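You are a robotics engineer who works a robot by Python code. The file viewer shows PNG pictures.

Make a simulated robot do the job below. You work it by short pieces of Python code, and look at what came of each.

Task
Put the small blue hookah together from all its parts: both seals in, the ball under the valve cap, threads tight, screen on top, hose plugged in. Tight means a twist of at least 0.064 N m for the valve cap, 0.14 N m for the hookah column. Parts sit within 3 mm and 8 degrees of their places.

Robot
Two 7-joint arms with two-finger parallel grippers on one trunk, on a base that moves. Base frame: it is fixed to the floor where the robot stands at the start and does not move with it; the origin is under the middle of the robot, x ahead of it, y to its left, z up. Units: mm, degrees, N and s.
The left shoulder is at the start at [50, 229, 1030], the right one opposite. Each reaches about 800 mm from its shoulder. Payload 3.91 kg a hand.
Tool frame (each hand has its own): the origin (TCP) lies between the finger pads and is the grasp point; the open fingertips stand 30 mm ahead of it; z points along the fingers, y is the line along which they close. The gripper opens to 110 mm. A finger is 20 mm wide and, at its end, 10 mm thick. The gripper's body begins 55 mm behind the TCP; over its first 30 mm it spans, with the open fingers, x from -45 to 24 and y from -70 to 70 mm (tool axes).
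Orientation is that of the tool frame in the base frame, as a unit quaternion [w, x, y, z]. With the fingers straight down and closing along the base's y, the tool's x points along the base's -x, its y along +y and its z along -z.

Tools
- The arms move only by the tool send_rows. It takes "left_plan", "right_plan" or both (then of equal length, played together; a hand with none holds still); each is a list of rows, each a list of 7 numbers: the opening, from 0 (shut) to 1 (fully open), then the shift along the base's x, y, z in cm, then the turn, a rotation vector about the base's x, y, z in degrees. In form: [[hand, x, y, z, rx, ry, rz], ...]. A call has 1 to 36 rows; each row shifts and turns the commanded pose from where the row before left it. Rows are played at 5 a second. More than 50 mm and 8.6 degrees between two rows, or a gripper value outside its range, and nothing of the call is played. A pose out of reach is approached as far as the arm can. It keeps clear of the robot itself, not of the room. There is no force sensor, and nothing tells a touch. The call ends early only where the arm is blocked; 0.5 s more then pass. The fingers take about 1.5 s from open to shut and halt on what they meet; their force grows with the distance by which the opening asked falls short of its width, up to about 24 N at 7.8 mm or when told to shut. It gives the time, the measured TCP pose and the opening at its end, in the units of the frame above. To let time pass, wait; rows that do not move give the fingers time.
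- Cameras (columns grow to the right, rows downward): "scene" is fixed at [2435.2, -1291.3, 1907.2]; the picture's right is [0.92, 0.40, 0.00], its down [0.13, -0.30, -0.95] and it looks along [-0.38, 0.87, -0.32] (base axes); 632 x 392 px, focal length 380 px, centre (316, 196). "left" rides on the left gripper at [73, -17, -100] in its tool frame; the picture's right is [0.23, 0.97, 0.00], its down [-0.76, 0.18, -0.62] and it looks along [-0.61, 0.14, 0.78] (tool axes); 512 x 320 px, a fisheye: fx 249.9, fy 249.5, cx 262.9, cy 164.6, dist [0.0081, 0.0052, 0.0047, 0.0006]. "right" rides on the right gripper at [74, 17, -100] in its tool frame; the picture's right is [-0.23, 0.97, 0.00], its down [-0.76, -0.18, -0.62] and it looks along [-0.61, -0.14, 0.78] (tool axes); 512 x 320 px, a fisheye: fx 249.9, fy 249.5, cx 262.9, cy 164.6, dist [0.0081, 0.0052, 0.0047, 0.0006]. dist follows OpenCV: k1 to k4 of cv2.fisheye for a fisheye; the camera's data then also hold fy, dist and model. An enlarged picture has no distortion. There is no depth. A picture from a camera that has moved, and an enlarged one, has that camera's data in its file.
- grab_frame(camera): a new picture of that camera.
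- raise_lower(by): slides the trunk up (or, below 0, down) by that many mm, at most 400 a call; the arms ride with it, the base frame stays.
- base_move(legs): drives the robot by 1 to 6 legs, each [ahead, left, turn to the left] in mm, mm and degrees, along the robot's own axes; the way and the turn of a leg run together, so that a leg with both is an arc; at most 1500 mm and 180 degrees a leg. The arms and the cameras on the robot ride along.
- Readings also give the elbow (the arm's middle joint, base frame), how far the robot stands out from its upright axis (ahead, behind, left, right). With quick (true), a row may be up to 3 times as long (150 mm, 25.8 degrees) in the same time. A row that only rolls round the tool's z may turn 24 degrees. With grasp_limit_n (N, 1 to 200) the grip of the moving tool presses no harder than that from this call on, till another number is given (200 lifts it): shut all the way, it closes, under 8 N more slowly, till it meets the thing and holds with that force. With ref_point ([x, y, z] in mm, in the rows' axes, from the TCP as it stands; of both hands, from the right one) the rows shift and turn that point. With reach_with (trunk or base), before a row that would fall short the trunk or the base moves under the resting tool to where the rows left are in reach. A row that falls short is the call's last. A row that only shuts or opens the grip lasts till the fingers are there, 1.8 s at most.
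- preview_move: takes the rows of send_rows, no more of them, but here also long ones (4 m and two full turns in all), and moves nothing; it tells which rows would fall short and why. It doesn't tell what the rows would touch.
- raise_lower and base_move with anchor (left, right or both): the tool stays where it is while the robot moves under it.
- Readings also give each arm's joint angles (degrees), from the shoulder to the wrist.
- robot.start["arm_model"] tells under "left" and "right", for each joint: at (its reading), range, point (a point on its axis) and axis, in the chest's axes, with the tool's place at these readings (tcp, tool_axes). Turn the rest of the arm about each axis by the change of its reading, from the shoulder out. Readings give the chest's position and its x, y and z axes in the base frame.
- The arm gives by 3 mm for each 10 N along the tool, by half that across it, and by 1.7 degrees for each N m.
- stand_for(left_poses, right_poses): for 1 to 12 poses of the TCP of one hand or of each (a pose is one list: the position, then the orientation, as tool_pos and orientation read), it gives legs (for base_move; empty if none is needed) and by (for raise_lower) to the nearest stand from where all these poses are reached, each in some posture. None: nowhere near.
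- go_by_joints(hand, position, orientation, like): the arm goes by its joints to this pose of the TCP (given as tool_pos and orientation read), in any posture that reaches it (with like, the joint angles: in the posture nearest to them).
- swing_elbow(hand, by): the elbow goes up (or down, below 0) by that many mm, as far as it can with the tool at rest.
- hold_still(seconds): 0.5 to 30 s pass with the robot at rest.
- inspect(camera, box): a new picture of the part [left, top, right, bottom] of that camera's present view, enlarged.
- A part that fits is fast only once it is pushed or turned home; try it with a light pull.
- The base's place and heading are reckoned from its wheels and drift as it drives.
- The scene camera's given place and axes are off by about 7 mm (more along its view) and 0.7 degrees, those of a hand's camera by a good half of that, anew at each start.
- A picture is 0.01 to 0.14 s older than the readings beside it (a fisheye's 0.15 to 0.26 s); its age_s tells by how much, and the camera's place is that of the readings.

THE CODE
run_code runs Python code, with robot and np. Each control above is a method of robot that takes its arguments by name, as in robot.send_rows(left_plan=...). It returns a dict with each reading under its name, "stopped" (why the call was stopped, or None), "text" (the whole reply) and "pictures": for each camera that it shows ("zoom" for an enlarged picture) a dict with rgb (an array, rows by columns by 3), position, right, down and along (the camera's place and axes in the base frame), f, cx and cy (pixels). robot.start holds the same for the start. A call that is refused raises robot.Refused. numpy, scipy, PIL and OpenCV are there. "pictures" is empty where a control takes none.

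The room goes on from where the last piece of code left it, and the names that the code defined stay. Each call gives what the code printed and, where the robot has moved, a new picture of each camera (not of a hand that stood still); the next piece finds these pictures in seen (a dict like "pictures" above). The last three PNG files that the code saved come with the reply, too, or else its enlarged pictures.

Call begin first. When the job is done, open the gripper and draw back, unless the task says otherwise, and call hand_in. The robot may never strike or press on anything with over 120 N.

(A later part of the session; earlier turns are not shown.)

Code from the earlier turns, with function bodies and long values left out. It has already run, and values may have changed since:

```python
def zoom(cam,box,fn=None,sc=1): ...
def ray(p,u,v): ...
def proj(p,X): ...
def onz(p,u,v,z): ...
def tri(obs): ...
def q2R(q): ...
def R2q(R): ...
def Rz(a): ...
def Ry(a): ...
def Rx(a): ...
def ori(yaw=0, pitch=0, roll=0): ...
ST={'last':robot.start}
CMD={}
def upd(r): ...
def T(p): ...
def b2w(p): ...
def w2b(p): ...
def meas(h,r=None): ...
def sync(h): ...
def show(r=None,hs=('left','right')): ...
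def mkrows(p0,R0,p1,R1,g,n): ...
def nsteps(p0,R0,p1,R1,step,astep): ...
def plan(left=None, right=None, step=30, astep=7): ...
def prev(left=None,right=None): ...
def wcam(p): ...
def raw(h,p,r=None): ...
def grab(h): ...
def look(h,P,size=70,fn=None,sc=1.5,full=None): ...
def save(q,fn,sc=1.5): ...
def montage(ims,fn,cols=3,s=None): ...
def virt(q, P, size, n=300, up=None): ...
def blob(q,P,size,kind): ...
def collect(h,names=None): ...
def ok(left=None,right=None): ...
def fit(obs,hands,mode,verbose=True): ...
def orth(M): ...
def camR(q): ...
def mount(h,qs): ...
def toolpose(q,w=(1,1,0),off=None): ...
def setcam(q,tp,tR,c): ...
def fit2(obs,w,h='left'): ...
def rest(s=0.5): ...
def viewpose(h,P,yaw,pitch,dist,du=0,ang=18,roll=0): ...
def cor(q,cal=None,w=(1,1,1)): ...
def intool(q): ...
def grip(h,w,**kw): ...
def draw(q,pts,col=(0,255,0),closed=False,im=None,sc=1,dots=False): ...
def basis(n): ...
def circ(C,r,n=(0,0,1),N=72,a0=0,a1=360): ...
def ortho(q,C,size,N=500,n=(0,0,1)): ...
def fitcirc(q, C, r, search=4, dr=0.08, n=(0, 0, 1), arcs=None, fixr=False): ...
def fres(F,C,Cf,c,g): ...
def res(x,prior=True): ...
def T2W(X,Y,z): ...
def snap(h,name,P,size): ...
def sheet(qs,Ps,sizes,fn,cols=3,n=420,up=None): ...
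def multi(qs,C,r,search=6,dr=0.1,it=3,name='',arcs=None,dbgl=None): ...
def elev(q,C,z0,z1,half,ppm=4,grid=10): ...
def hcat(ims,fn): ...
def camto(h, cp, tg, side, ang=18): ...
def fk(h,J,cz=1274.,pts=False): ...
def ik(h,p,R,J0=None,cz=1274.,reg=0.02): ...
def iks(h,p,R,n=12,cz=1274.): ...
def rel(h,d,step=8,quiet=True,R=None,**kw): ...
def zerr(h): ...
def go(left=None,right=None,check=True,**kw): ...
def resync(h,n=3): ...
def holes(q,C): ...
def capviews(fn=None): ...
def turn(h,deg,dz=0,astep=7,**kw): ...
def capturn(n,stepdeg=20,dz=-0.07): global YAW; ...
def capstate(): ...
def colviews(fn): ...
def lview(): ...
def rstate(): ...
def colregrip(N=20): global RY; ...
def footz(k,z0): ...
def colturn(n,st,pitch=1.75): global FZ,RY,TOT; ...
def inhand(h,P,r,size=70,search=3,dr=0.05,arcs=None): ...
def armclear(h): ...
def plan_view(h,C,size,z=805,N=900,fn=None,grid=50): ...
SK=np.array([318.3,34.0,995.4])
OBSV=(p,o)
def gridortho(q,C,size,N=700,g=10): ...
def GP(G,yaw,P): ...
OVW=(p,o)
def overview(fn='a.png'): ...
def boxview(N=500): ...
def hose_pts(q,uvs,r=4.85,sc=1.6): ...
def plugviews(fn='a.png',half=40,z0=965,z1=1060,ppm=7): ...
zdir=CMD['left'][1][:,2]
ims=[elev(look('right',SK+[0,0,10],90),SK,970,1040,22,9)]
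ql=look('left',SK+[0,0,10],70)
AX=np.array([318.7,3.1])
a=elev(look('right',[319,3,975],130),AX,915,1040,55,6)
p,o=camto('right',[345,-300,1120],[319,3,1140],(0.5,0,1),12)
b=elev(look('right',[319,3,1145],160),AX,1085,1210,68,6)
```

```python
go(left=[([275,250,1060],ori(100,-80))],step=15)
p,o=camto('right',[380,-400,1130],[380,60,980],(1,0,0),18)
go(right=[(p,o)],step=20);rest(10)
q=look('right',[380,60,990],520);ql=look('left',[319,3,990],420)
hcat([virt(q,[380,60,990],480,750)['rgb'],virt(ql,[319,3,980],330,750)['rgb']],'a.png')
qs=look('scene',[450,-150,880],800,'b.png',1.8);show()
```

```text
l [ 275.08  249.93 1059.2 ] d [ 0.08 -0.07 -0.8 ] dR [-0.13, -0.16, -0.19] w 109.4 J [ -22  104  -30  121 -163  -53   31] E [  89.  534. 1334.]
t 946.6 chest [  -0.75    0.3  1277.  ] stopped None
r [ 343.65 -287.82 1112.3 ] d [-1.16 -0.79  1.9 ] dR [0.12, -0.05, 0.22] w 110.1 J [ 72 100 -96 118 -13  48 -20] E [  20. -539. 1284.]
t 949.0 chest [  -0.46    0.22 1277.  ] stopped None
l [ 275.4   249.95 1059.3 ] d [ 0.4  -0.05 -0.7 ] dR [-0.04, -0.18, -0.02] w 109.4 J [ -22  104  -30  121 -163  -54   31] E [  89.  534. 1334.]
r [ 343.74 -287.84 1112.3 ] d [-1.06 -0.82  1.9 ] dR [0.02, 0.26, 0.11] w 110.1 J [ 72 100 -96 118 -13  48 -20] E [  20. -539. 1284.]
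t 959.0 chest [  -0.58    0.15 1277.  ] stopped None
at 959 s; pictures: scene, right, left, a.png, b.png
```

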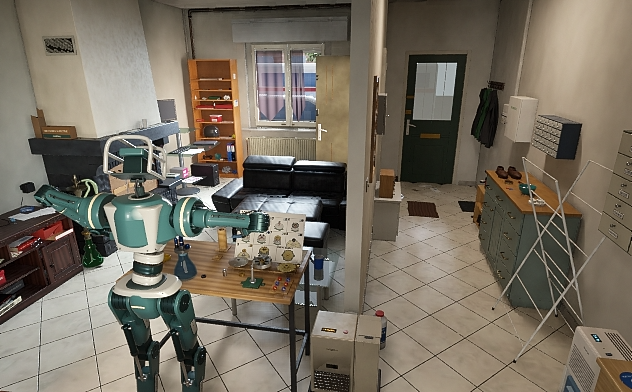

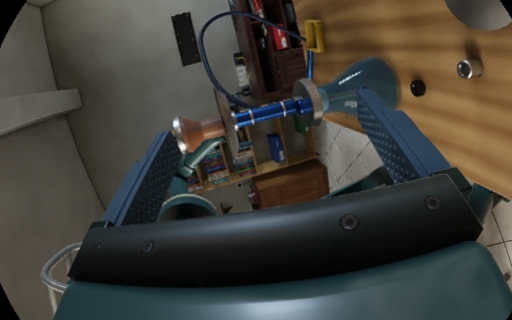

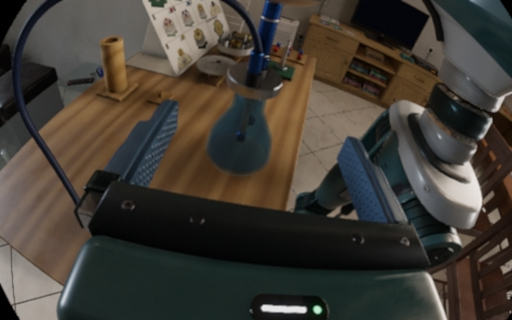

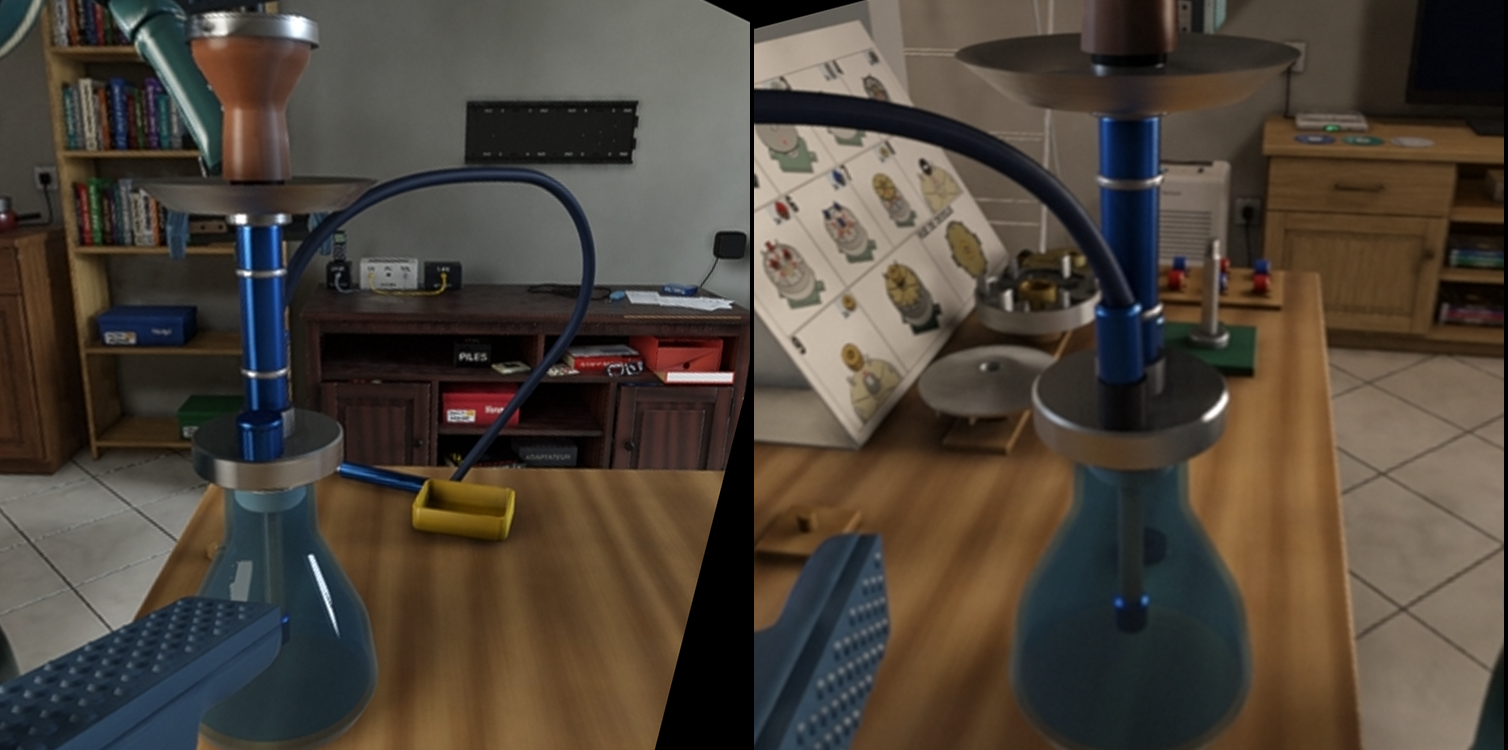

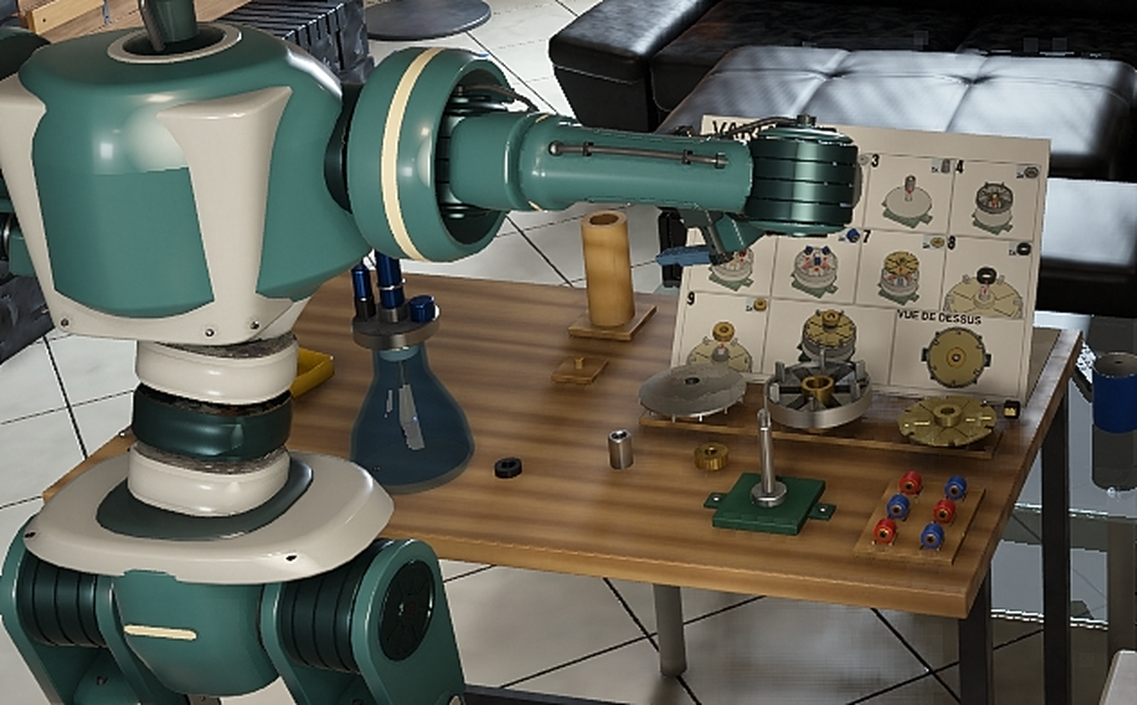

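Request:
hand_in()

```text
Handed in.
```

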